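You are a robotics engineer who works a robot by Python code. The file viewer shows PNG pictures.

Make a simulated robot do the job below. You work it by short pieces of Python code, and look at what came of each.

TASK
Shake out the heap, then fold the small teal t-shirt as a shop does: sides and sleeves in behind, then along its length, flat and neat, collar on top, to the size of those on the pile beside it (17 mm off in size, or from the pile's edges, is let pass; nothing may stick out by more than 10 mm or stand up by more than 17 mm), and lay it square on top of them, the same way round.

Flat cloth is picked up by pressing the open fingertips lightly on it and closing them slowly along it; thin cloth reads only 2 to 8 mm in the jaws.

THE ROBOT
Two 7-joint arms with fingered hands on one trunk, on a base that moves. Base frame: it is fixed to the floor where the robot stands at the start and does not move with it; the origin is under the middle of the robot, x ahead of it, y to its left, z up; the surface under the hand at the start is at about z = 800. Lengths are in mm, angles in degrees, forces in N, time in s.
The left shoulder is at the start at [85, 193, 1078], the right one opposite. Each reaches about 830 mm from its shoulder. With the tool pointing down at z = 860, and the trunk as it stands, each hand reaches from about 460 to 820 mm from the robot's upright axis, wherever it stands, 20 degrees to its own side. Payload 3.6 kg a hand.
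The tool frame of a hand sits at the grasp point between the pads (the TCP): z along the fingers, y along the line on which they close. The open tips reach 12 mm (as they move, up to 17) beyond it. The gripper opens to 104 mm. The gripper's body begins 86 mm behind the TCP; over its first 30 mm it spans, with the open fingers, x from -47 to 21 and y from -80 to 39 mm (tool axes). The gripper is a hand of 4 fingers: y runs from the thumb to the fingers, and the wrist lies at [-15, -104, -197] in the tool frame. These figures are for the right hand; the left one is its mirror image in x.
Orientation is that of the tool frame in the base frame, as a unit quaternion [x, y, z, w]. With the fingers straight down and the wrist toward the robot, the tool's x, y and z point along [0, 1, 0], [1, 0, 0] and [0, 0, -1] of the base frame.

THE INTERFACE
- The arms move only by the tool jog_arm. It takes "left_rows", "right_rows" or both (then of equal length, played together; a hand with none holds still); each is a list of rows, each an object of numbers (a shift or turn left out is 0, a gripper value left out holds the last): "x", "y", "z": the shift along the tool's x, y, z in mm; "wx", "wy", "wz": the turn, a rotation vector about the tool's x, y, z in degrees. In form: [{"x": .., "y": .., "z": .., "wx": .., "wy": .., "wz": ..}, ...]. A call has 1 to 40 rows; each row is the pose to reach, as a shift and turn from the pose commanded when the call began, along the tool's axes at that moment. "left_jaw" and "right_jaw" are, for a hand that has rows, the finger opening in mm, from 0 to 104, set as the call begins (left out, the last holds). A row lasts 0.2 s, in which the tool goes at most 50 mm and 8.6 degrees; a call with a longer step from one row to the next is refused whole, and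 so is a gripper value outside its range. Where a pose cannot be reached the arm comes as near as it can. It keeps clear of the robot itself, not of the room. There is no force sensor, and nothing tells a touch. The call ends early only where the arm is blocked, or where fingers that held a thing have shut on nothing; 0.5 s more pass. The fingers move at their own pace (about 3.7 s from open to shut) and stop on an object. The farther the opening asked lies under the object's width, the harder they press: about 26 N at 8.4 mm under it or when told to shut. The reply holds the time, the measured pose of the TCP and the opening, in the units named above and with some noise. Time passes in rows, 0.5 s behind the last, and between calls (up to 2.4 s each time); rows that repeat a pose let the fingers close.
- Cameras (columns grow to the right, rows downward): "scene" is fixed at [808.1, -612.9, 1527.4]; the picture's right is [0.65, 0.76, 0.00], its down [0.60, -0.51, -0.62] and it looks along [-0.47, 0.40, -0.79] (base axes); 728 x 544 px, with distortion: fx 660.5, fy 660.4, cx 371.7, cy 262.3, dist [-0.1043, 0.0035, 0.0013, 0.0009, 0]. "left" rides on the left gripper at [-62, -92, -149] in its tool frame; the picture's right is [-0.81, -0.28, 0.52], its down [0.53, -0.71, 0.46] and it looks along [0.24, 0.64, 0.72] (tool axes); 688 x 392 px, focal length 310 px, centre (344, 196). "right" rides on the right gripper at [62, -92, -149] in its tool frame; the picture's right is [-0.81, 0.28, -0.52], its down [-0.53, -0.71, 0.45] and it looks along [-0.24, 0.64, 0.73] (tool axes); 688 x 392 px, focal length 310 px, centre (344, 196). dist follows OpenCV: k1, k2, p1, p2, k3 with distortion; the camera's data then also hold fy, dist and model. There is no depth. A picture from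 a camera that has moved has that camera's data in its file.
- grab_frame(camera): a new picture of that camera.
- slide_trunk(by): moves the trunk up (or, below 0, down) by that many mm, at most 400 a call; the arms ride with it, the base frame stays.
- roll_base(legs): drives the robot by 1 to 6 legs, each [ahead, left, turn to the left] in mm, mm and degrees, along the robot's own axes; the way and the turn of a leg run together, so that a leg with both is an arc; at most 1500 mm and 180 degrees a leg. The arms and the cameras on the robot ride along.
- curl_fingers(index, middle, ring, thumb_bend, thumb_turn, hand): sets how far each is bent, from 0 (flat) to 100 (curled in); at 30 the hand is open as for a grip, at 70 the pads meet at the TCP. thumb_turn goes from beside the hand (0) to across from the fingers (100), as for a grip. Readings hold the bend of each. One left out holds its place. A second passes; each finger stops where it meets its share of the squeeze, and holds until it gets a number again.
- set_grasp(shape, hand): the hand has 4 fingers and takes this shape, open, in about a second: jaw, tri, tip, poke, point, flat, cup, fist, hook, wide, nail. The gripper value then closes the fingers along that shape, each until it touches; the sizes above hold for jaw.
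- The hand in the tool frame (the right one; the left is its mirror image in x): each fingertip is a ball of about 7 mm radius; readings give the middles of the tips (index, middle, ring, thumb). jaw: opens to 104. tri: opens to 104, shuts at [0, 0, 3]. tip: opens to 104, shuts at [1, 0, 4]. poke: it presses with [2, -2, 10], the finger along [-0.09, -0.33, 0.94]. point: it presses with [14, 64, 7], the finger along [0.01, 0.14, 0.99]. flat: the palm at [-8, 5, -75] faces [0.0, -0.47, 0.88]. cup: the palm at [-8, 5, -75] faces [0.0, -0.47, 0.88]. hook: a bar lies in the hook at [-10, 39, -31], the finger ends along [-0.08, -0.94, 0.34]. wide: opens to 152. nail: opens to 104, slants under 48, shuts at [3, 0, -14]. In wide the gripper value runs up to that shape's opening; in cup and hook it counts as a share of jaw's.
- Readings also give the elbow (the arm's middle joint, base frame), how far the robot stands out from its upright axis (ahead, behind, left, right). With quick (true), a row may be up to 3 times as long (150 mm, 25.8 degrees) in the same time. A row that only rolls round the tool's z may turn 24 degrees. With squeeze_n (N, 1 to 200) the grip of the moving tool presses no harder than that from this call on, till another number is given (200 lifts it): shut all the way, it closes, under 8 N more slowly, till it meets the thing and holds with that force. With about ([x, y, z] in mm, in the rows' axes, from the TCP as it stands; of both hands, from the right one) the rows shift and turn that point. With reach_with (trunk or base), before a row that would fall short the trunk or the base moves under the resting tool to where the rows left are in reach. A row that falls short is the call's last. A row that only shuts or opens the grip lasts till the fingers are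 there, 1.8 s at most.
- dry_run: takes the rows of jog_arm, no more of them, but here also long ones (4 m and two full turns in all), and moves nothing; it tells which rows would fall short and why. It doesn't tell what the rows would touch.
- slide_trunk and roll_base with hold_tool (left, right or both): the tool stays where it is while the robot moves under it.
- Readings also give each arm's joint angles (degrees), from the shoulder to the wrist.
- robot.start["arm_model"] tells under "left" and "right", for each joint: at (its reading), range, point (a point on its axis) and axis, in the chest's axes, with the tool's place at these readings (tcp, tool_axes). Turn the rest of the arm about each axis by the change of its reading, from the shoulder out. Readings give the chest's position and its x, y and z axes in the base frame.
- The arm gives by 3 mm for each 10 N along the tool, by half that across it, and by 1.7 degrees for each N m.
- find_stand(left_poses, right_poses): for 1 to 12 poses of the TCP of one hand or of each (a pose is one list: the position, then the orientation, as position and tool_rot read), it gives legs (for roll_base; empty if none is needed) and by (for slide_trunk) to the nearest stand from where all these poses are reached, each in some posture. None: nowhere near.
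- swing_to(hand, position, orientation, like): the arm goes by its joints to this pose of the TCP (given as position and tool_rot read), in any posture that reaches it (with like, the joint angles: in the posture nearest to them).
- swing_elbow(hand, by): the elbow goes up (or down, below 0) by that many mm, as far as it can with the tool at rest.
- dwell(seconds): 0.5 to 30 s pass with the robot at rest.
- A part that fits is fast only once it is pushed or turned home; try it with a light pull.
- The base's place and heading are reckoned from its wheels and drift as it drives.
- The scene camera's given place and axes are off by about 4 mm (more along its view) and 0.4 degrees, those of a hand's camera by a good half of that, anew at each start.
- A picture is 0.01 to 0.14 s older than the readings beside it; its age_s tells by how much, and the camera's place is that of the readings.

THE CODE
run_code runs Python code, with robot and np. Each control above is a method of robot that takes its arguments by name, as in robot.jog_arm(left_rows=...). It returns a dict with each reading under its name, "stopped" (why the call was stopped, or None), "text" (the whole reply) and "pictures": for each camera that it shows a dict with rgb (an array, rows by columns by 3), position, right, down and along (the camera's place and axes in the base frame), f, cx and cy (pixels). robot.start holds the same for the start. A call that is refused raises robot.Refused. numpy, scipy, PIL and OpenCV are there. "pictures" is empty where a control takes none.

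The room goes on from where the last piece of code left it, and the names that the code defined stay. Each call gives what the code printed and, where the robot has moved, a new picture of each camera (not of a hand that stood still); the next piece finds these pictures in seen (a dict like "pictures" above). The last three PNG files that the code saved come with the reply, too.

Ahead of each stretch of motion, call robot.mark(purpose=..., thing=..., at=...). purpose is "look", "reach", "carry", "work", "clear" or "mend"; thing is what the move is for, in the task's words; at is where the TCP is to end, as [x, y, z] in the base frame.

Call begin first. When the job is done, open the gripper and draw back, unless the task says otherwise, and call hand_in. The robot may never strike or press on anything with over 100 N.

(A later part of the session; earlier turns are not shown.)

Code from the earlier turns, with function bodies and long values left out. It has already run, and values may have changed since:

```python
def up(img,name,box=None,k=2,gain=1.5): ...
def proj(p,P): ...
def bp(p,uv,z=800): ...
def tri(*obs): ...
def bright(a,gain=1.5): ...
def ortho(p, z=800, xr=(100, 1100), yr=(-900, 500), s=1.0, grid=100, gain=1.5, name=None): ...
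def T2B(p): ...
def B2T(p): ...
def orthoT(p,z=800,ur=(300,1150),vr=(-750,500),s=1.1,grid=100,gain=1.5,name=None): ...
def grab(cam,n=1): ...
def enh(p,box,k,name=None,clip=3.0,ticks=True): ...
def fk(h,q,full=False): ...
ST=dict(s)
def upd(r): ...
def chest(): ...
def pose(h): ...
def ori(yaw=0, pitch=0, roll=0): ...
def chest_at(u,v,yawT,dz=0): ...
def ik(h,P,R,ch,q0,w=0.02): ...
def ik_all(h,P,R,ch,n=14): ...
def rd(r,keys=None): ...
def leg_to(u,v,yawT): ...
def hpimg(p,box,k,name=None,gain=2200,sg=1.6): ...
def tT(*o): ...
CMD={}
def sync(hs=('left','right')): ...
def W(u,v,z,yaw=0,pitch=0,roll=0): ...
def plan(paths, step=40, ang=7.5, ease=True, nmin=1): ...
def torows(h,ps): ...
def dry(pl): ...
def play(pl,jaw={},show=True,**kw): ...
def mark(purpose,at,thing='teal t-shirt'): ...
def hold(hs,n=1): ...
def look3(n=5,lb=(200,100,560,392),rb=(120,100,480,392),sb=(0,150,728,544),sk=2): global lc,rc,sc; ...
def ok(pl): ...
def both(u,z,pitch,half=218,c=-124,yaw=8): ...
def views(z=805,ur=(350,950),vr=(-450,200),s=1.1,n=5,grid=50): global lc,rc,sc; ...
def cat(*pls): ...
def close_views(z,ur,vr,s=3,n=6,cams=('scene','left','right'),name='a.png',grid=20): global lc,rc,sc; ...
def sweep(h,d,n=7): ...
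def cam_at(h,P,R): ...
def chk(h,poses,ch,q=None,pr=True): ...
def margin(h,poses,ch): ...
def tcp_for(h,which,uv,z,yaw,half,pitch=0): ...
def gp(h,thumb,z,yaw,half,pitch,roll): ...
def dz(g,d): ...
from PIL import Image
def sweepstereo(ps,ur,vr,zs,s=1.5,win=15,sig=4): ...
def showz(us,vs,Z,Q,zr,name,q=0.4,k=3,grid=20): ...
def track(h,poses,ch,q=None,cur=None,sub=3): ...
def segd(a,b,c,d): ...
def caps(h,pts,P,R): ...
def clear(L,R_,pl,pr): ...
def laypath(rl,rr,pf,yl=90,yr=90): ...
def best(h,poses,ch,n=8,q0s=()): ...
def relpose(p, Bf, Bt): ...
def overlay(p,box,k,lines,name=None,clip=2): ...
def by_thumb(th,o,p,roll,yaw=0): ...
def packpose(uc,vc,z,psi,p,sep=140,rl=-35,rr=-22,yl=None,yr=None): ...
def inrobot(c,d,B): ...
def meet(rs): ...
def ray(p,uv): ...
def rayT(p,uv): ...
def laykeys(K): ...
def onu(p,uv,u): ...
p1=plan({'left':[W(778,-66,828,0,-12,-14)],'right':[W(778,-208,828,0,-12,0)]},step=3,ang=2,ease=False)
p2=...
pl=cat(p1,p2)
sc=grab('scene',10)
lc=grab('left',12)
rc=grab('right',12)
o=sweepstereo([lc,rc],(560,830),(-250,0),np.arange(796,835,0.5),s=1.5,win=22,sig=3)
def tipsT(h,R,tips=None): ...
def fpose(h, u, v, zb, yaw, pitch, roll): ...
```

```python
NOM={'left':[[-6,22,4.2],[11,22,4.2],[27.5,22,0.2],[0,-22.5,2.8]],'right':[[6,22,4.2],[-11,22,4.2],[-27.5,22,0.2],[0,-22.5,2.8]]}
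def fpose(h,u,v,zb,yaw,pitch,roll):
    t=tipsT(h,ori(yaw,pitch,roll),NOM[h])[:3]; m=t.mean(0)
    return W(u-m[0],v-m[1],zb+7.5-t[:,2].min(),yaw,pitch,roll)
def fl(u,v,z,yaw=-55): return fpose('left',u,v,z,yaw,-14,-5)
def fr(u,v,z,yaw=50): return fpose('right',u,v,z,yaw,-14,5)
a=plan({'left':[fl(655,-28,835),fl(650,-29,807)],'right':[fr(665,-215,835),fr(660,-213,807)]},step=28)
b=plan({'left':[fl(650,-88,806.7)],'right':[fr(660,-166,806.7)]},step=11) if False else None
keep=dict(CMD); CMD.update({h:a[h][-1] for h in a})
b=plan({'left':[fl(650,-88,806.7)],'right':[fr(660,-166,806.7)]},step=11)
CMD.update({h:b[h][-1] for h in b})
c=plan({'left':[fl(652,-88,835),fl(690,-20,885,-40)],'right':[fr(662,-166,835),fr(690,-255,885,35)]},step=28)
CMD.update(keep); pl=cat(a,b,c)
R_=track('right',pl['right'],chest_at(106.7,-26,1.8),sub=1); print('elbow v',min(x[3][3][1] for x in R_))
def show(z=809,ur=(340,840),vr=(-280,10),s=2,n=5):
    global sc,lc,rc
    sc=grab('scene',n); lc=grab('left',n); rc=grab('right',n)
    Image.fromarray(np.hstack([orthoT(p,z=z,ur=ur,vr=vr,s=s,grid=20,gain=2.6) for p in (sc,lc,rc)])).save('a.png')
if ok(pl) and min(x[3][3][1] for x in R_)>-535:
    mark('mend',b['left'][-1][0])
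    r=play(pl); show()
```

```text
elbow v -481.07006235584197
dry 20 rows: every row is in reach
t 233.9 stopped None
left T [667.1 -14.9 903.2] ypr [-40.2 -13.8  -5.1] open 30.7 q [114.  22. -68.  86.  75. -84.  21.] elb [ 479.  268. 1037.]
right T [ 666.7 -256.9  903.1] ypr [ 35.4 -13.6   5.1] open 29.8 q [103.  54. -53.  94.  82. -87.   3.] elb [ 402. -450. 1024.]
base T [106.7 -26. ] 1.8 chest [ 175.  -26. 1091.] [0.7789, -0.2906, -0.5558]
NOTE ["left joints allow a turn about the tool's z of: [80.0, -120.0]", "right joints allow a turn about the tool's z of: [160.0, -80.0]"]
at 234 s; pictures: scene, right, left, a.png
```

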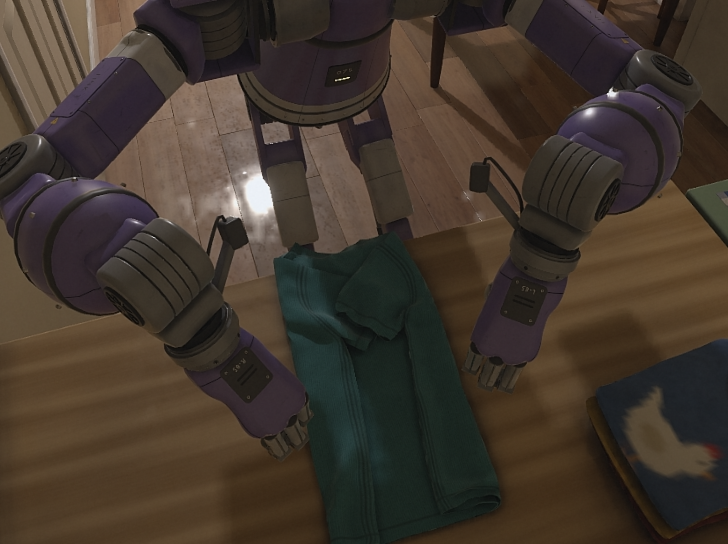

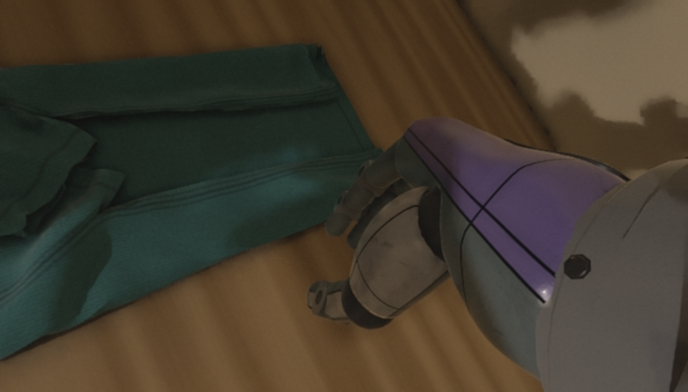

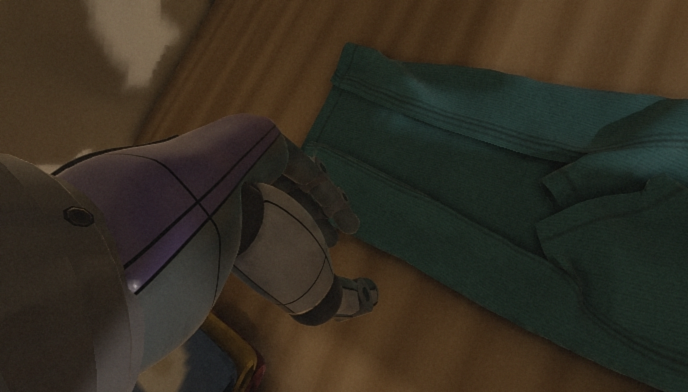

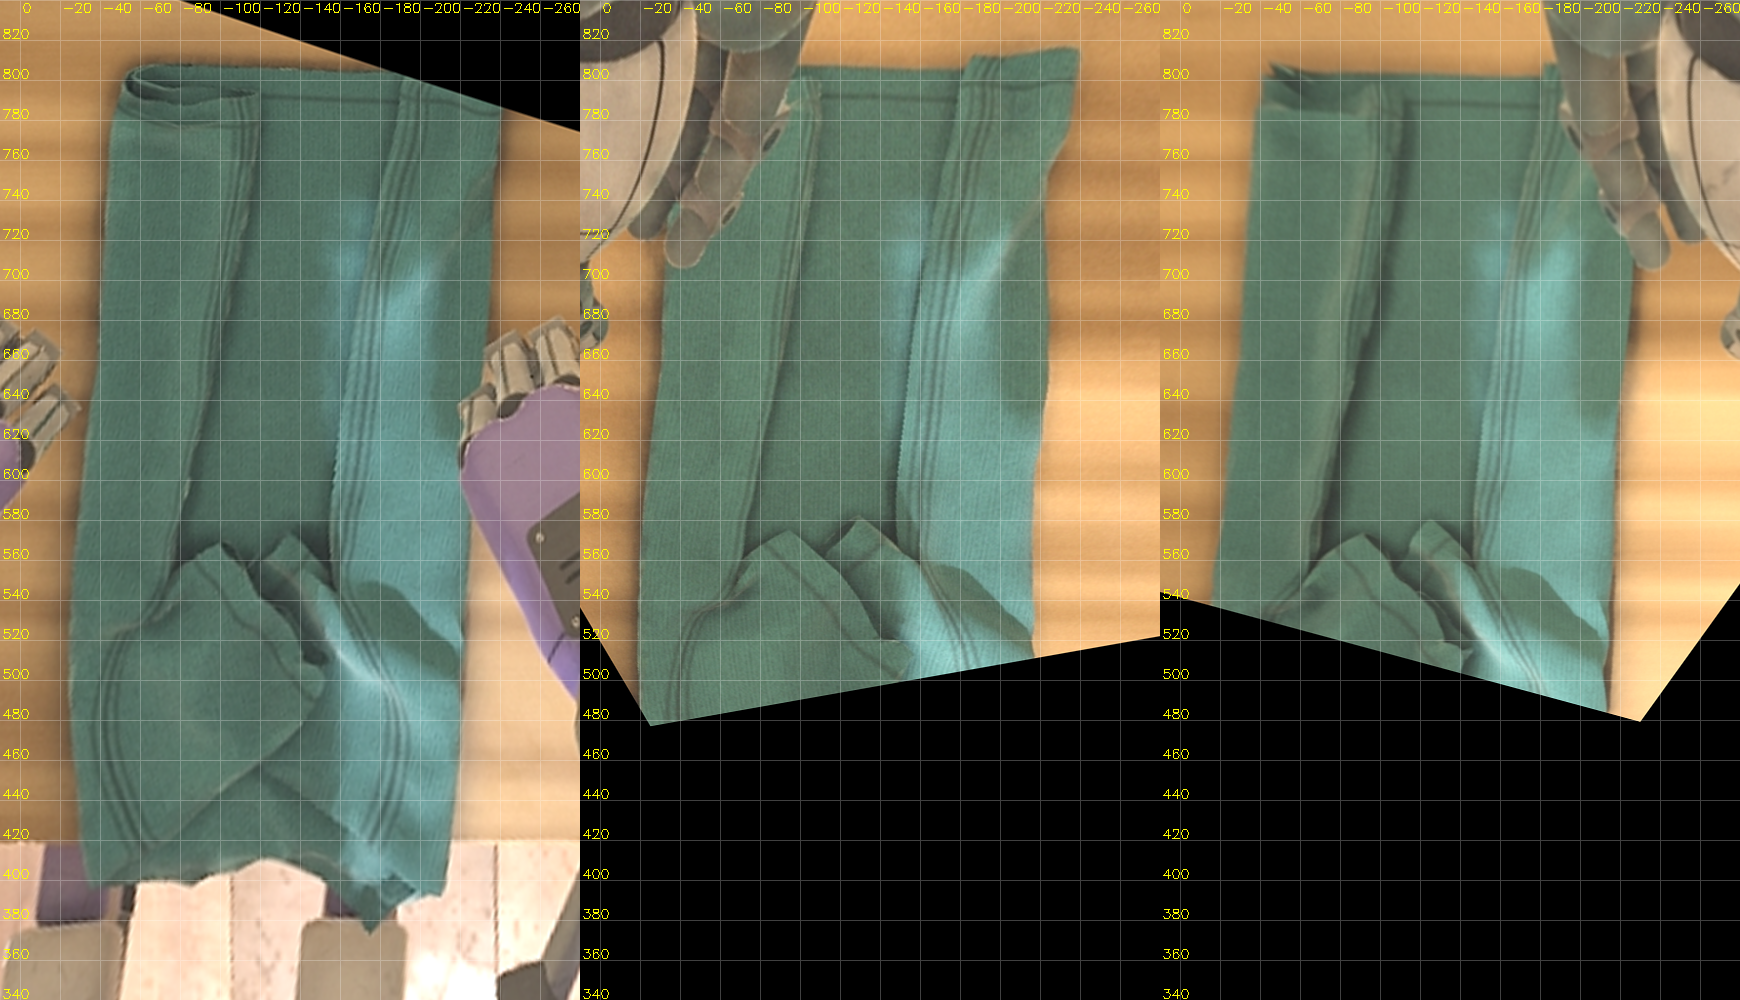

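```python
def seq(*segs):
    keep=dict(CMD); out=[]
    for paths,kw in segs:
        p=plan(paths,**kw); out.append(p); CMD.update({h:p[h][-1] for h in p})
    CMD.update(keep); return cat(*out)
def fl(u,v,z,yaw=-22): return fpose('left',u,v,z,yaw,-14,-5)
def fr(u,v,z,yaw=15): return fpose('right',u,v,z,yaw,-14,5)
pl=seq(({'left':[fl(722,20,885,-30),fl(722,-18,835),fl(720,-24,807)],'right':[fr(590,-130,885,24),fr(566,-14,840),fr(565,-9,807)]},dict(step=32)),
       ({'left':[fl(720,-86,806.7)],'right':[fr(565,-71,806.7)]},dict(step=11)),
       ({'left':[fl(722,-86,835),fl(720,-20,885,-30)],'right':[fr(566,-73,838),fr(575,-130,885,22)]},dict(step=30)))
if ok(pl):
    mark('mend',fl(720,-86,806.7)[0])
    r=play(pl); show()
```

```text
dry 25 rows: every row is in reach
t 239.4 stopped None
left T [697.4 -18.7 902.9] ypr [-30.1 -14.1  -5. ] open 30.7 q [114.  18. -68.  79.  71. -84.  27.] elb [ 485.  248. 1040.]
right T [ 551.7 -126.4  902.9] ypr [ 22.2 -13.7   5.2] open 29.8 q [103.  50. -58. 127.  73. -93.  53.] elb [ 418. -432. 1017.]
base T [106.7 -26. ] 1.8 chest [ 175.  -26. 1091.] [0.7789, -0.2906, -0.5557]
NOTE ["left joints allow a turn about the tool's z of: [70.0, -100.0]", "right joints allow a turn about the tool's z of: [100.0, -190.0]"]
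at 239 s; pictures: scene, right, left, a.png
```

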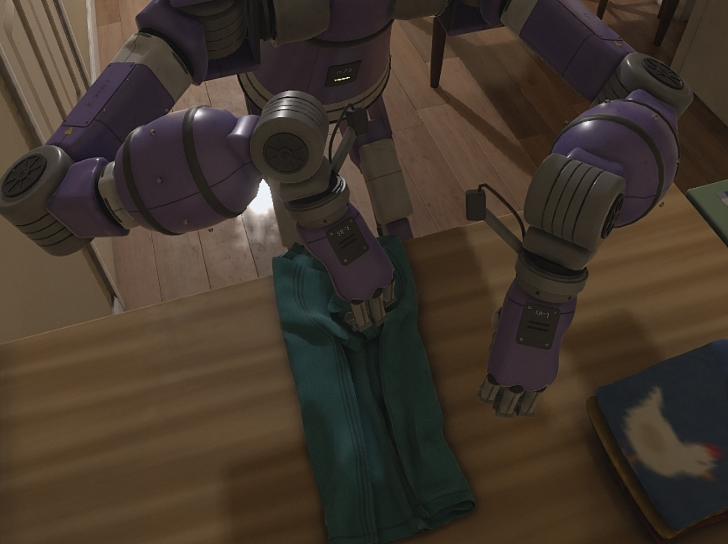

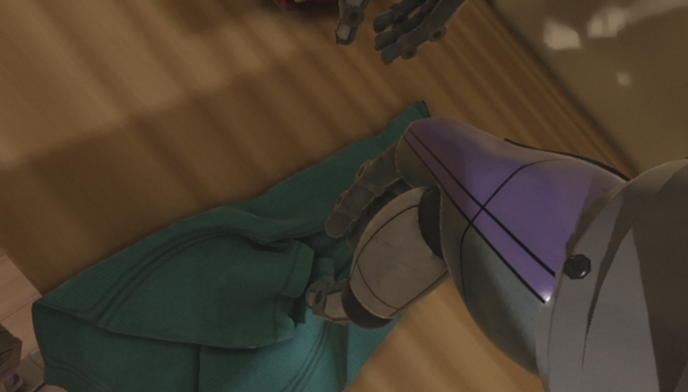

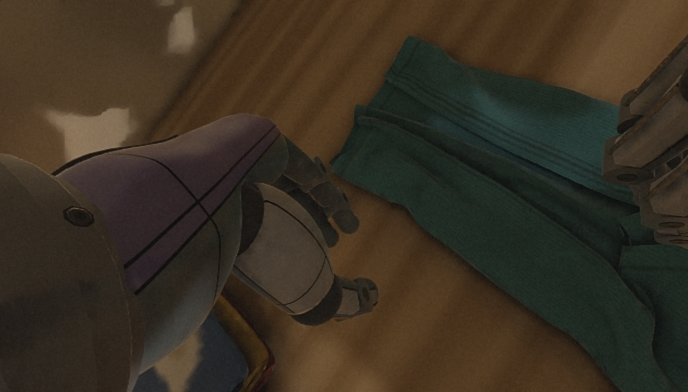

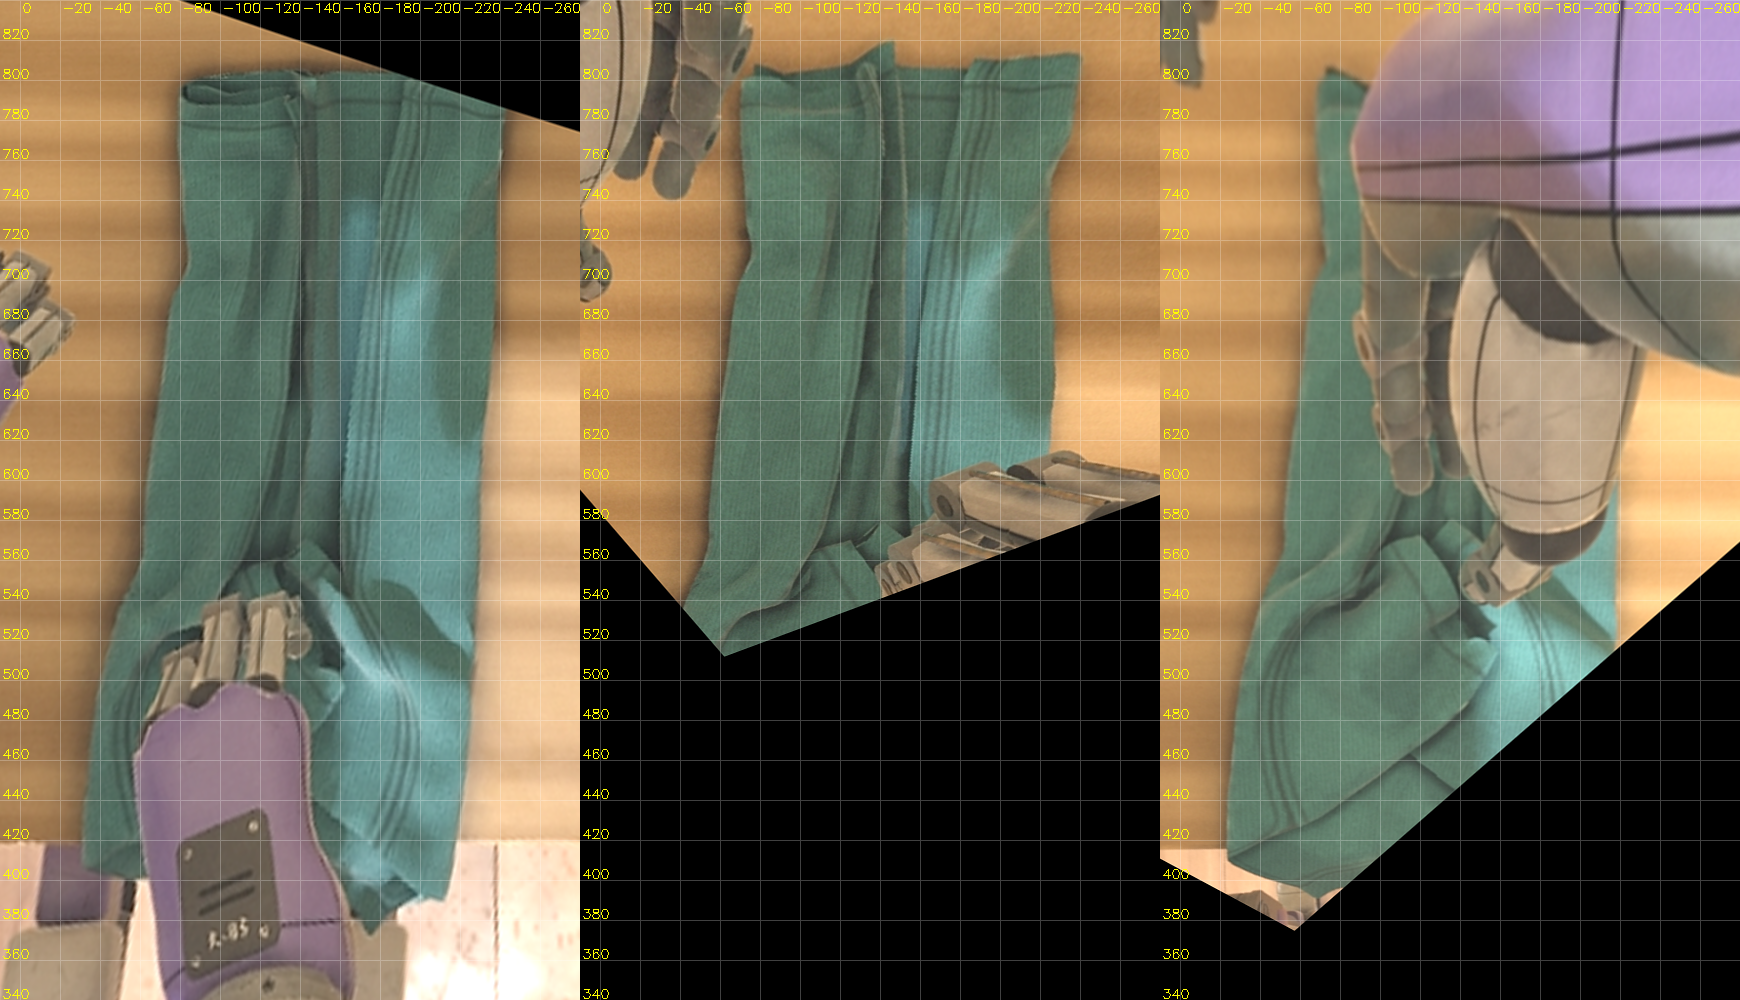

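```python
def nom(h,o):
    sx=1 if h=='right' else -1; y=o/2+7.2; zz=4.2 if o<85 else 3.5
    return [[6*sx,y,zz],[-11*sx,y,zz],[-27.5*sx,y,0.2],[0,-y-.3,2.8]]
def allpose(h,u,v,zb,yaw,pitch,roll,o):
    t=tipsT(h,ori(yaw,pitch,roll),nom(h,o)); return W(u,v,zb+7.5-t[:,2].min(),yaw,pitch,roll)
La=lambda v,z: allpose('left',654,v,z,-15,1,-4,70)
print(tipsT('left',La(-86,804)[1],nom('left',70))+B2T(La(-86,804)[0]))
Ra=lambda z: fpose('right',662,-200,z,35,-14,5)
pl=seq(({'left':[La(-75,850),La(-86,822),La(-86,803.8)],'right':[fpose('right',640,-195,862,32,-14,5),Ra(825),Ra(803.8)]},dict(step=16)),
       ({'left':[La(-48,803.8)],'right':[Ra(803.8)]},dict(step=10)),
       ({'left':[La(-47,830),W(700,-15,895,-45,-5,-5)],'right':[Ra(830),W(590,-215,895,25,-8,3)]},dict(step=28)))
if ok(pl):
    mark('mend',La(-48,803.8)[0])
    r=play(pl,jaw={'left':70}); show()
```

```text
[[ 693.19447646 -103.00196642  812.68567944]
 [ 697.60367315  -86.62658402  811.5       ]
 [ 701.88813813  -70.44528814  814.33884195]
 [ 612.95093939  -75.20314556  812.18536248]]
dry 24 rows: every row is in reach
t 244.7 stopped None
left T [700.1 -15.4 895.1] ypr [-45.   -4.7  -5.2] open 69.8 q [113.  24. -69.  84.  77. -72.  11.] elb [ 474.  281. 1031.]
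right T [ 589.1 -213.7  894.7] ypr [25.2 -8.   3. ] open 29.8 q [ 98.  65. -55. 123.  75. -79.  32.] elb [ 355. -485. 1028.]
base T [106.7 -26. ] 1.8 chest [ 176.  -26. 1090.] [0.7784, -0.2904, -0.5566]
NOTE ["left joints allow a turn about the tool's z of: [60.0, -130.0]", "right joints allow a turn about the tool's z of: [160.0, -190.0]"]
at 245 s; pictures: scene, right, left, a.png
```

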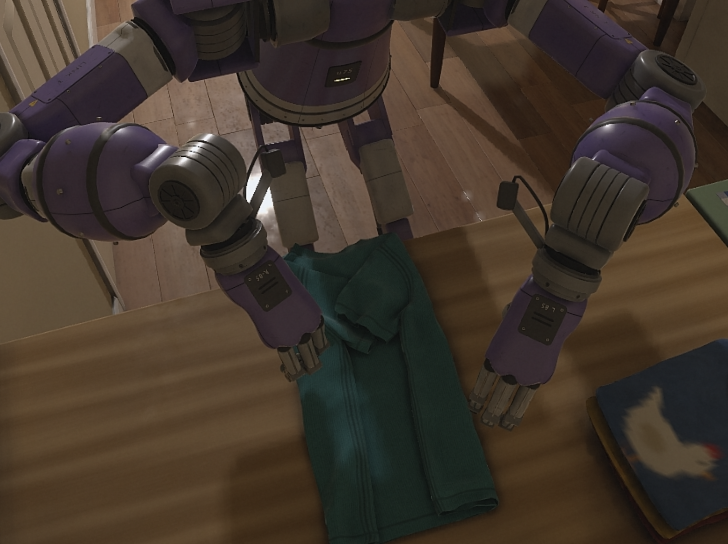

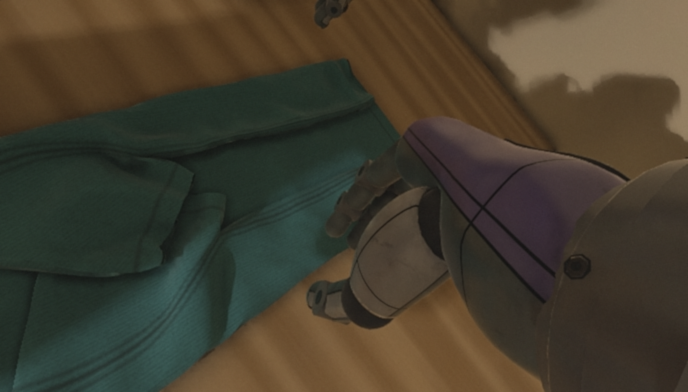

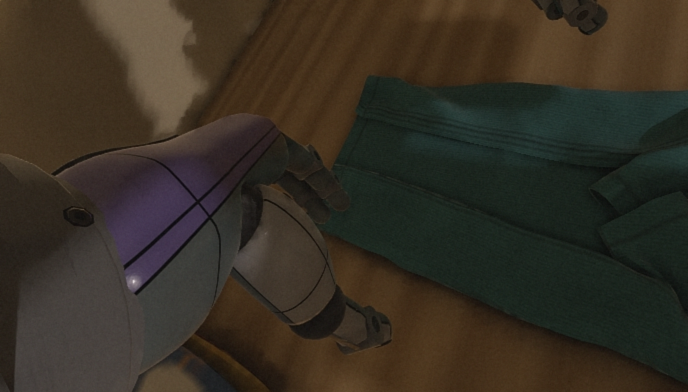

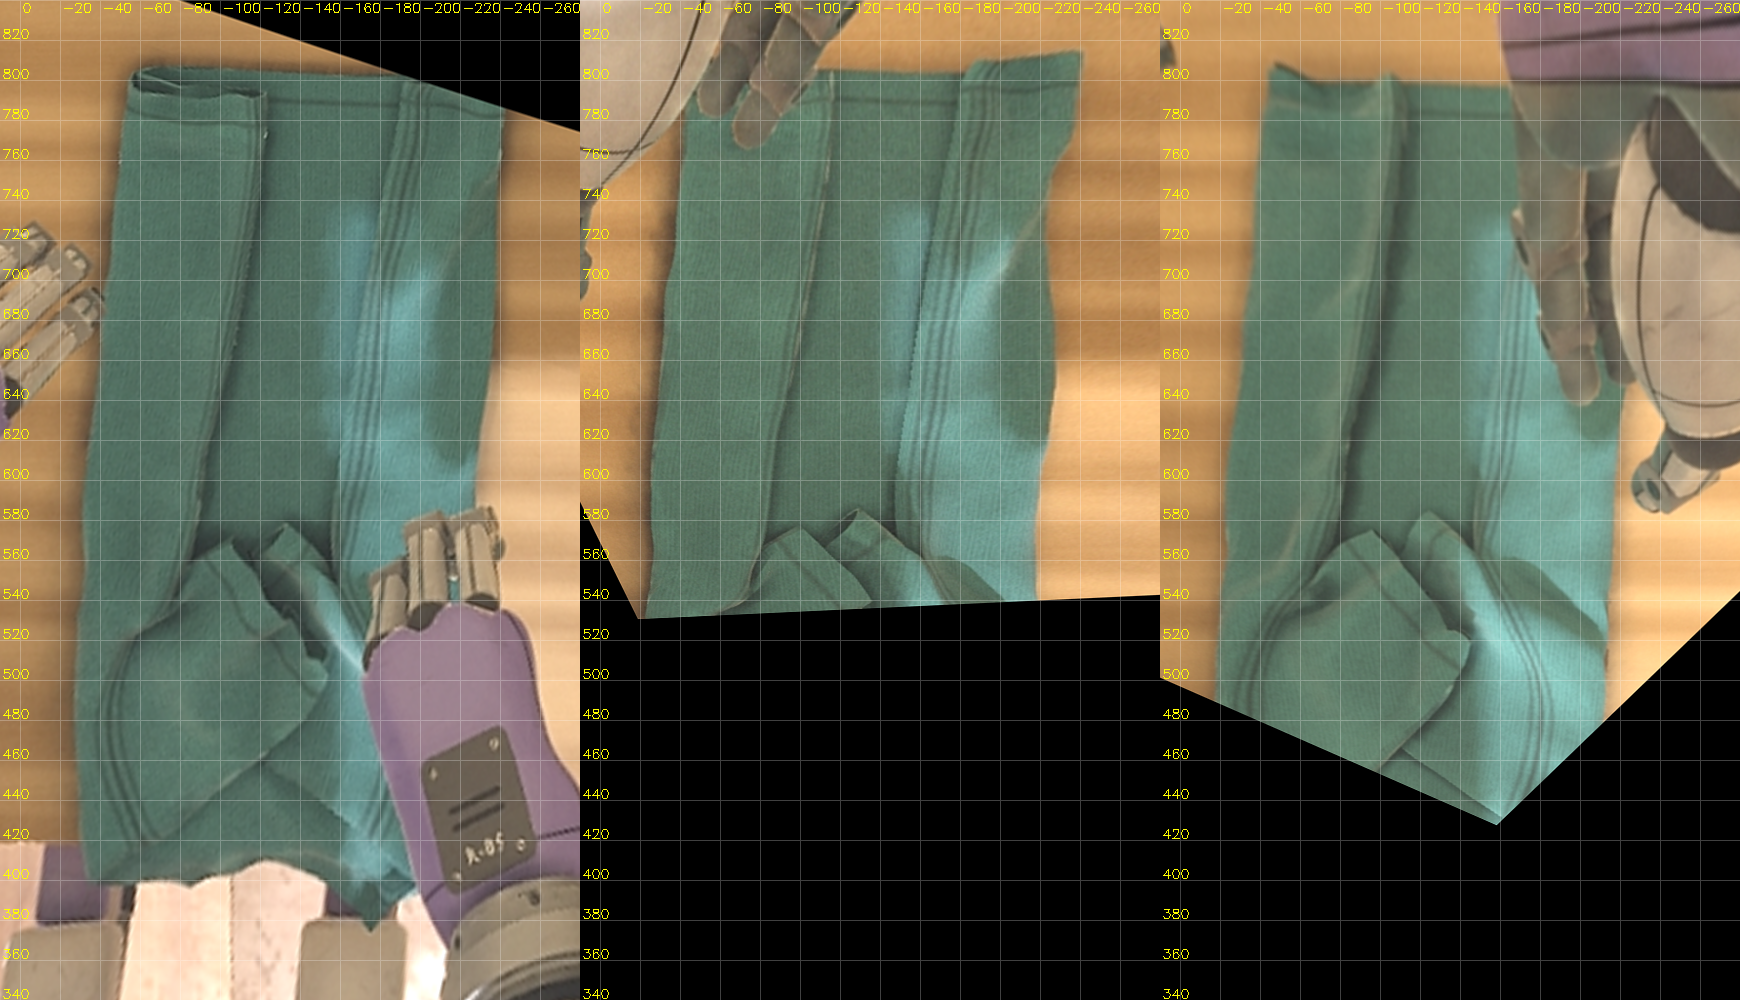

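```python
sc=grab('scene',10); lc=grab('left',12); rc=grab('right',12)
print(B2T(lc['position']).round(),B2T(rc['position']).round())
enh(rc,(0,40,400,330),4,'a.png',clip=3); enh(lc,(320,60,688,370),4,'b.png',clip=3); enh(sc,(300,220,520,544),4,'c.png',clip=2.5);
```

```text
[ 609.    6. 1055.] [ 504. -195. 1058.]
at 245 s; pictures: a.png, b.png, c.png
```

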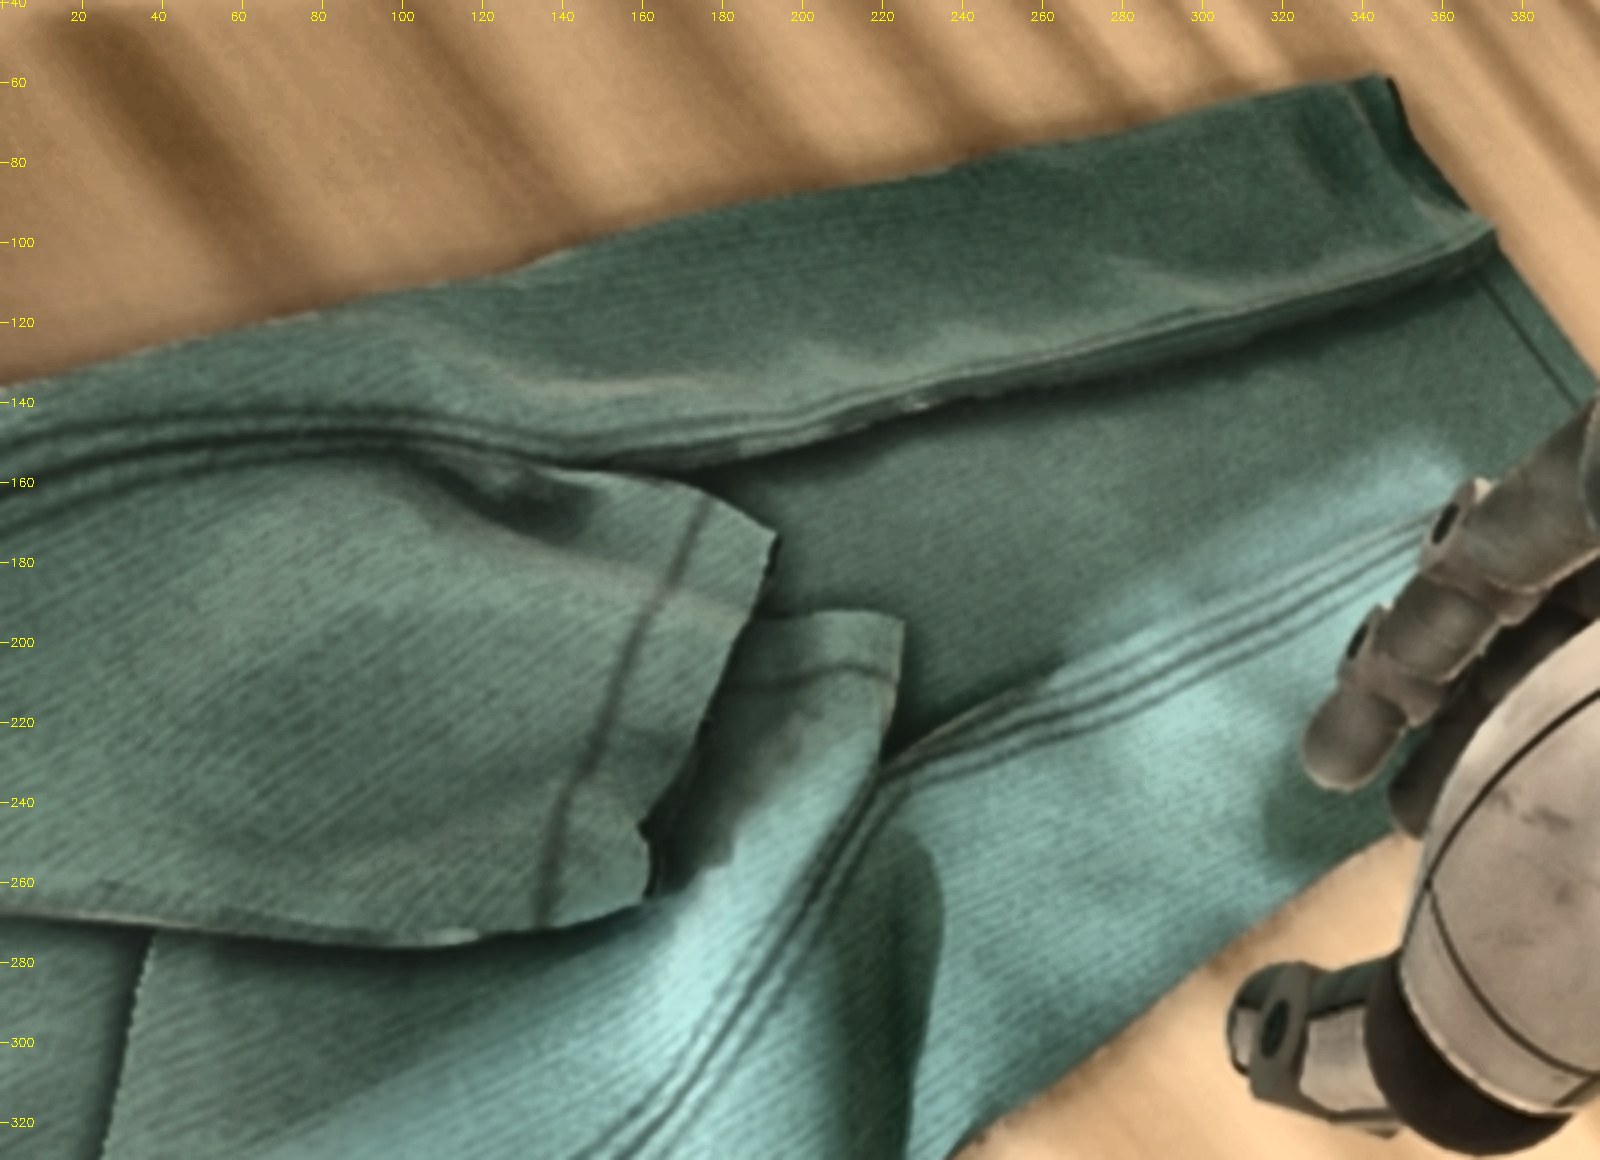

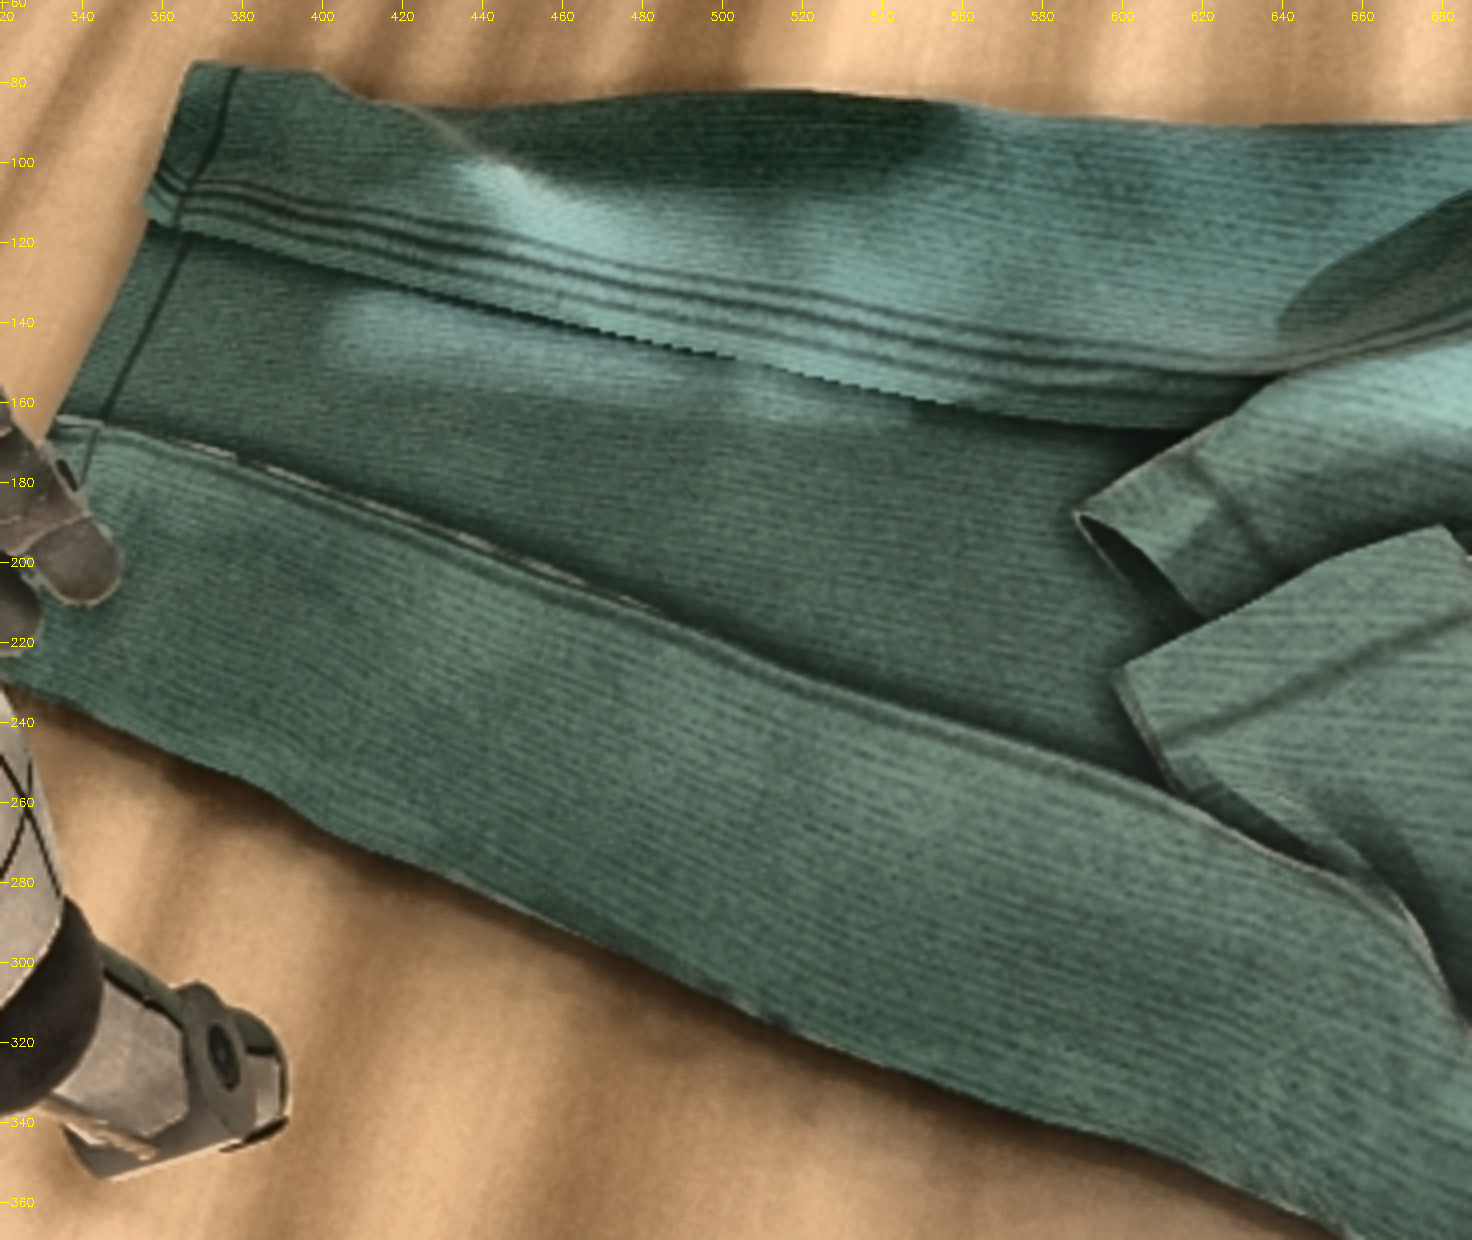

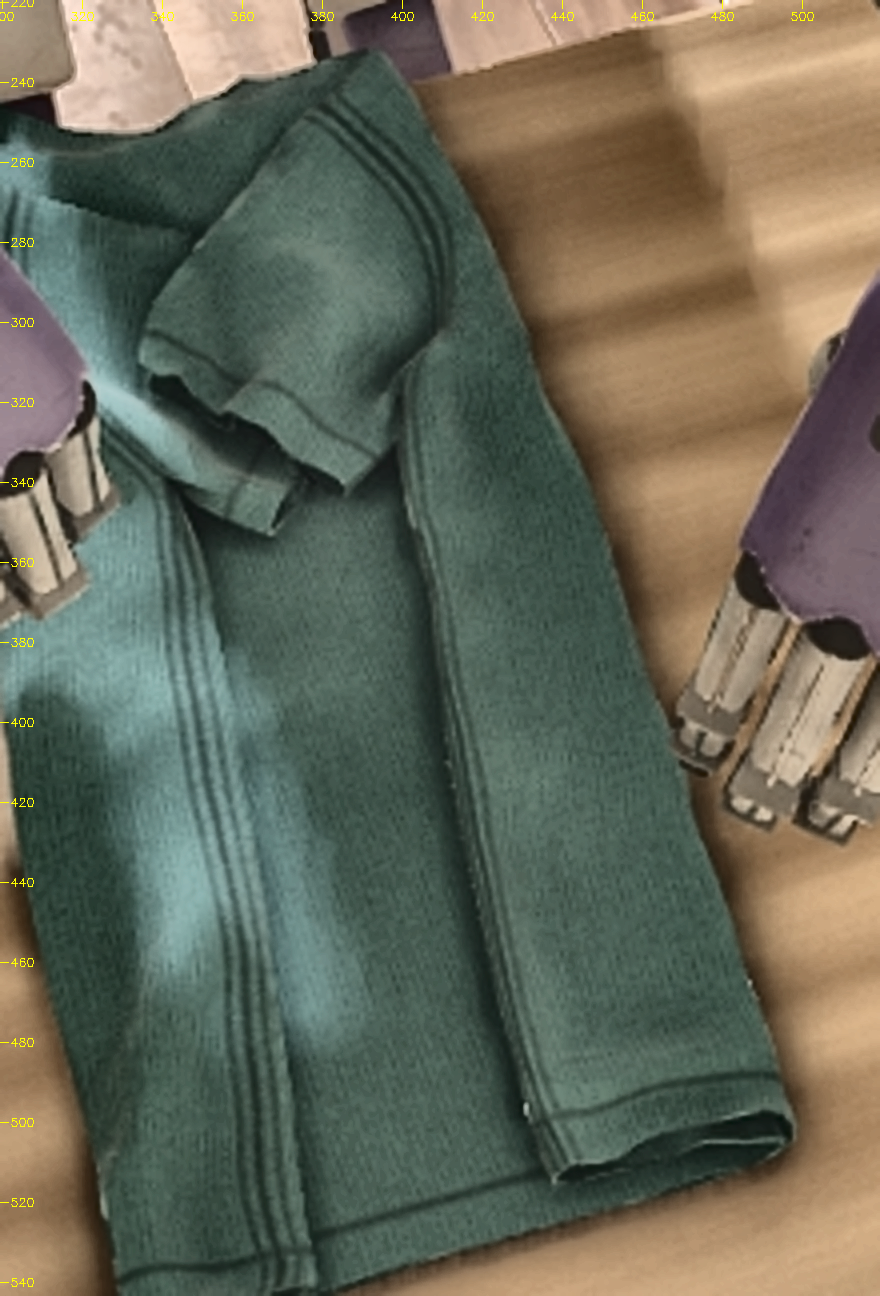

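```python
for nm,l,r_ in[('L underarm corner',(598,227),(193,173)),('R sleeve corner',(588,188),(225,195)),('L cuff notch',(681,191),(160,244)),('L cuff stitch end',(610,246),(176,165)),('flap hem corner',(334,164),(373,98)),('armpit',(660,281),(125,152)),('cuff cross',(620,214),(187,194))]:
    print(nm,tT((lc,l),(rc,r_)))
def curve_match(pa,A,pb,B):
    # for points A in picture pa, find the best match on polyline B in pb
    B=np.array(B,float); Bs=np.vstack([B[i]+(B[i+1]-B[i])*k for i in range(len(B)-1) for k in np.linspace(0,1,40,endpoint=False)])
    for a in A:
        o=[tri((pa,a),(pb,tuple(b))) for b in Bs[::2]]; i=int(np.argmin([x[1].sum() for x in o])); print('  ',B2T(o[i][0]).round(1),o[i][1])
print('flap seam line'); curve_match(lc,[(380,178),(430,196),(480,215),(530,233),(580,248)],rc,[(140,149),(200,142),(230,135),(280,122),(320,113),(365,99)])
print('back hem stitch'); print(B2T(bp(lc,(355,140),804)).round(1),B2T(bp(rc,(382,127),804)).round(1))
```

```text
L underarm corner (array([575.7, -97.8, 812.6]), array([2., 2.]))
R sleeve corner (array([ 584.9, -125.8,  812.8]), array([1.6, 1.6]))
L cuff notch (array([ 532.6, -134.5,  806.5]), array([6.3, 6.3]))
L cuff stitch end (array([568.6, -86.3, 813.2]), array([1.7, 1.7]))
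flap hem corner (array([ 794.8, -109.9,  817.3]), array([2.4, 2.4]))
armpit (array([545. , -67.6, 822.9]), array([3.6, 3.6]))
cuff cross (array([ 564.1, -110.5,  810.1]), array([3.2, 3.2]))
flap seam line
   [ 738.9 -103.1  819.8] [0.6 0.6]
   [689.3 -95.4 819. ] [0.1 0.1]
   [647.7 -87.7 818.2] [0.5 0.5]
   [613.8 -82.3 818.2] [0.1 0.1]
   [585.9 -78.3 821.7] [0.2 0.2]
back hem stitch
[ 795.6 -151.4  804. ] [ 787.2 -142.2  804. ]
at 245 s; pictures: none, as the robot has not moved
```

```python
def scoff(pairs):
    # scene camera moved so that it agrees with the hand frame at known points
    d=np.mean([T2B(X)-bp(sc,uv,X[2]) for X,uv in pairs],0); p=dict(sc); p['position']=np.array(sc['position'])+d; print('offset',B2T(d).round(1)); return p
s2=scoff([((575.7,-97.8,812.6),(386,342)),((584.9,-125.8,812.8),(368,353)),((794.8,-109.9,817.3),(438,515))])
for nm,s_,r_ in[('tip',(337,312),(161,266)),('cuff stitch at top edge',(336,302),(134,271)),('cross',(349,277),(38,271)),('notch',(344,313),(160,244)),('cuff mid',(356,323),(176,219)),('R armpit',(341,341),(220,233))]:
    print(nm,tT((s2,s_),(rc,r_)))
print('top edge'); curve_match(rc,[(10,267),(60,272),(100,276)],s2,[(382,241),(365,260),(349,277),(340,290),(336,302)])
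print('R sleeve top edge'); curve_match(rc,[(33,295),(27,325)],s2,[(349,277),(335,275),(318,271),(303,268)])
print('armhole seam'); curve_match(rc,[(10,157),(50,150),(90,148)],s2,[(383,246),(395,257),(404,270),(409,285),(409,300),(403,310)])
```

```text
offset [2.4 9.8 0. ]
tip (array([ 518.3, -146.2,  822. ]), array([2.6, 2.6]))
cuff stitch at top edge (array([ 504.9, -142.1,  825.3]), array([1.1, 1.1]))
cross (array([ 468.3, -113. ,  821. ]), array([0.7, 0.7]))
notch (array([ 525. , -136.5,  826.4]), array([0.3, 0.3]))
cuff mid (array([ 542.3, -125.9,  823.2]), array([0.3, 0.3]))
R armpit (array([ 560.7, -150.9,  821.4]), array([0.1, 0.1]))
top edge
   [ 459.4 -103.2  817.9] [0.1 0.1]
   [ 476.  -120.5  821.5] [0. 0.]
   [ 489.6 -133.6  818.1] [0.1 0.1]
R sleeve top edge
   [ 460.7 -124.2  819.7] [0.2 0.2]
   [ 451.9 -137.   818.8] [0.2 0.2]
armhole seam
   [488.1 -37.9 816.3] [0.1 0.1]
   [507.2 -41.  814.8] [0.1 0.1]
   [526.6 -49.4 815.4] [0.1 0.1]
at 245 s; pictures: none, as the robot has not moved
```

```python
def pin(h,which,u,v,zb,o,yaw,pitch,roll):
    t=tipsT(h,ori(yaw,pitch,roll),nom(h,o))[3 if which=='thumb' else 0]
    return W(u-t[0],v-t[1],zb+7.5-t[2],yaw,pitch,roll)
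YL,YR,RLl,RRr=-76,78,6,0
PL=lambda z,o=50,p=6: pin('left','thumb',738,-64,z,o,YL,p,RLl)
PR=lambda z,o=46,p=-3: pin('right','index',604,-46,z,o,YR,p,RRr)
for h,P_,o in(('left',PL(803.8),50),('right',PR(803.8),46)): print(h,(tipsT(h,P_[1],nom(h,o))+B2T(P_[0])).round(1).tolist())
pl=plan({'left':[PL(858),PL(825),PL(803.8)],'right':[W(598,-115,878,62,-4,0),PR(830),PR(803.8)]},step=16,ang=7)
ch=chest_at(106.7,-26,1.8); R_=track('right',pl['right'],ch,sub=1); L_=track('left',pl['left'],ch,sub=1)
print('elbow v',min(x[3][3][1] for x in R_),L_[-1][0].round(),R_[-1][0].round(),'clear',clear(L_[-1][3],R_[-1][3],pl['left'][-1],pl['right'][-1]))
if ok(pl) and min(x[3][3][1] for x in R_)>-535:
    mark('mend',pl['left'][-1][0])
    r=play(pl,jaw={'left':50,'right':46})
    sc=grab('scene',4); lc=grab('left',5); rc=grab('right',5)
    Image.fromarray(np.vstack([enh(lc,(0,0,688,392),2,clip=2),enh(rc,(0,0,688,392),2,clip=2)])).save('b.png')
```

```text
left [[748.0, -128.0, 816.1], [764.3, -123.8, 817.8], [779.7, -119.3, 823.5], [738.0, -64.0, 811.3]]
right [[604.0, -46.0, 811.3], [620.6, -49.5, 811.3], [636.8, -52.8, 815.3], [597.3, -106.5, 815.9]]
elbow v -484.81433541318324 [104.  11. -67.  62.  84. -58. -39.] [ 95.  42. -63. 107.  82. -70. -19.] clear 25.04840090085304
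dry 14 rows: every row is in reach
t 247.9 stopped None
left T [745.5 -95.1 818.4] ypr [-76.    6.1   6.2] open 50.4 q [104.  10. -67.  60.  84. -57. -39.] elb [482. 203. 986.]
right T [602.9 -75.1 817.5] ypr [77.9 -3.  -0.2] open 44.2 q [ 94.  42. -63. 106.  82. -70. -20.] elb [ 430. -399.  969.]
base T [106.7 -26. ] 1.8 chest [ 175.  -26. 1091.] [0.7789, -0.2906, -0.5558]
NOTE ["left joints allow a turn about the tool's z of: [30.0, -50.0]", "right joints allow a turn about the tool's z of: [120.0, -90.0]"]
at 248 s; pictures: scene, right, left, b.png
```

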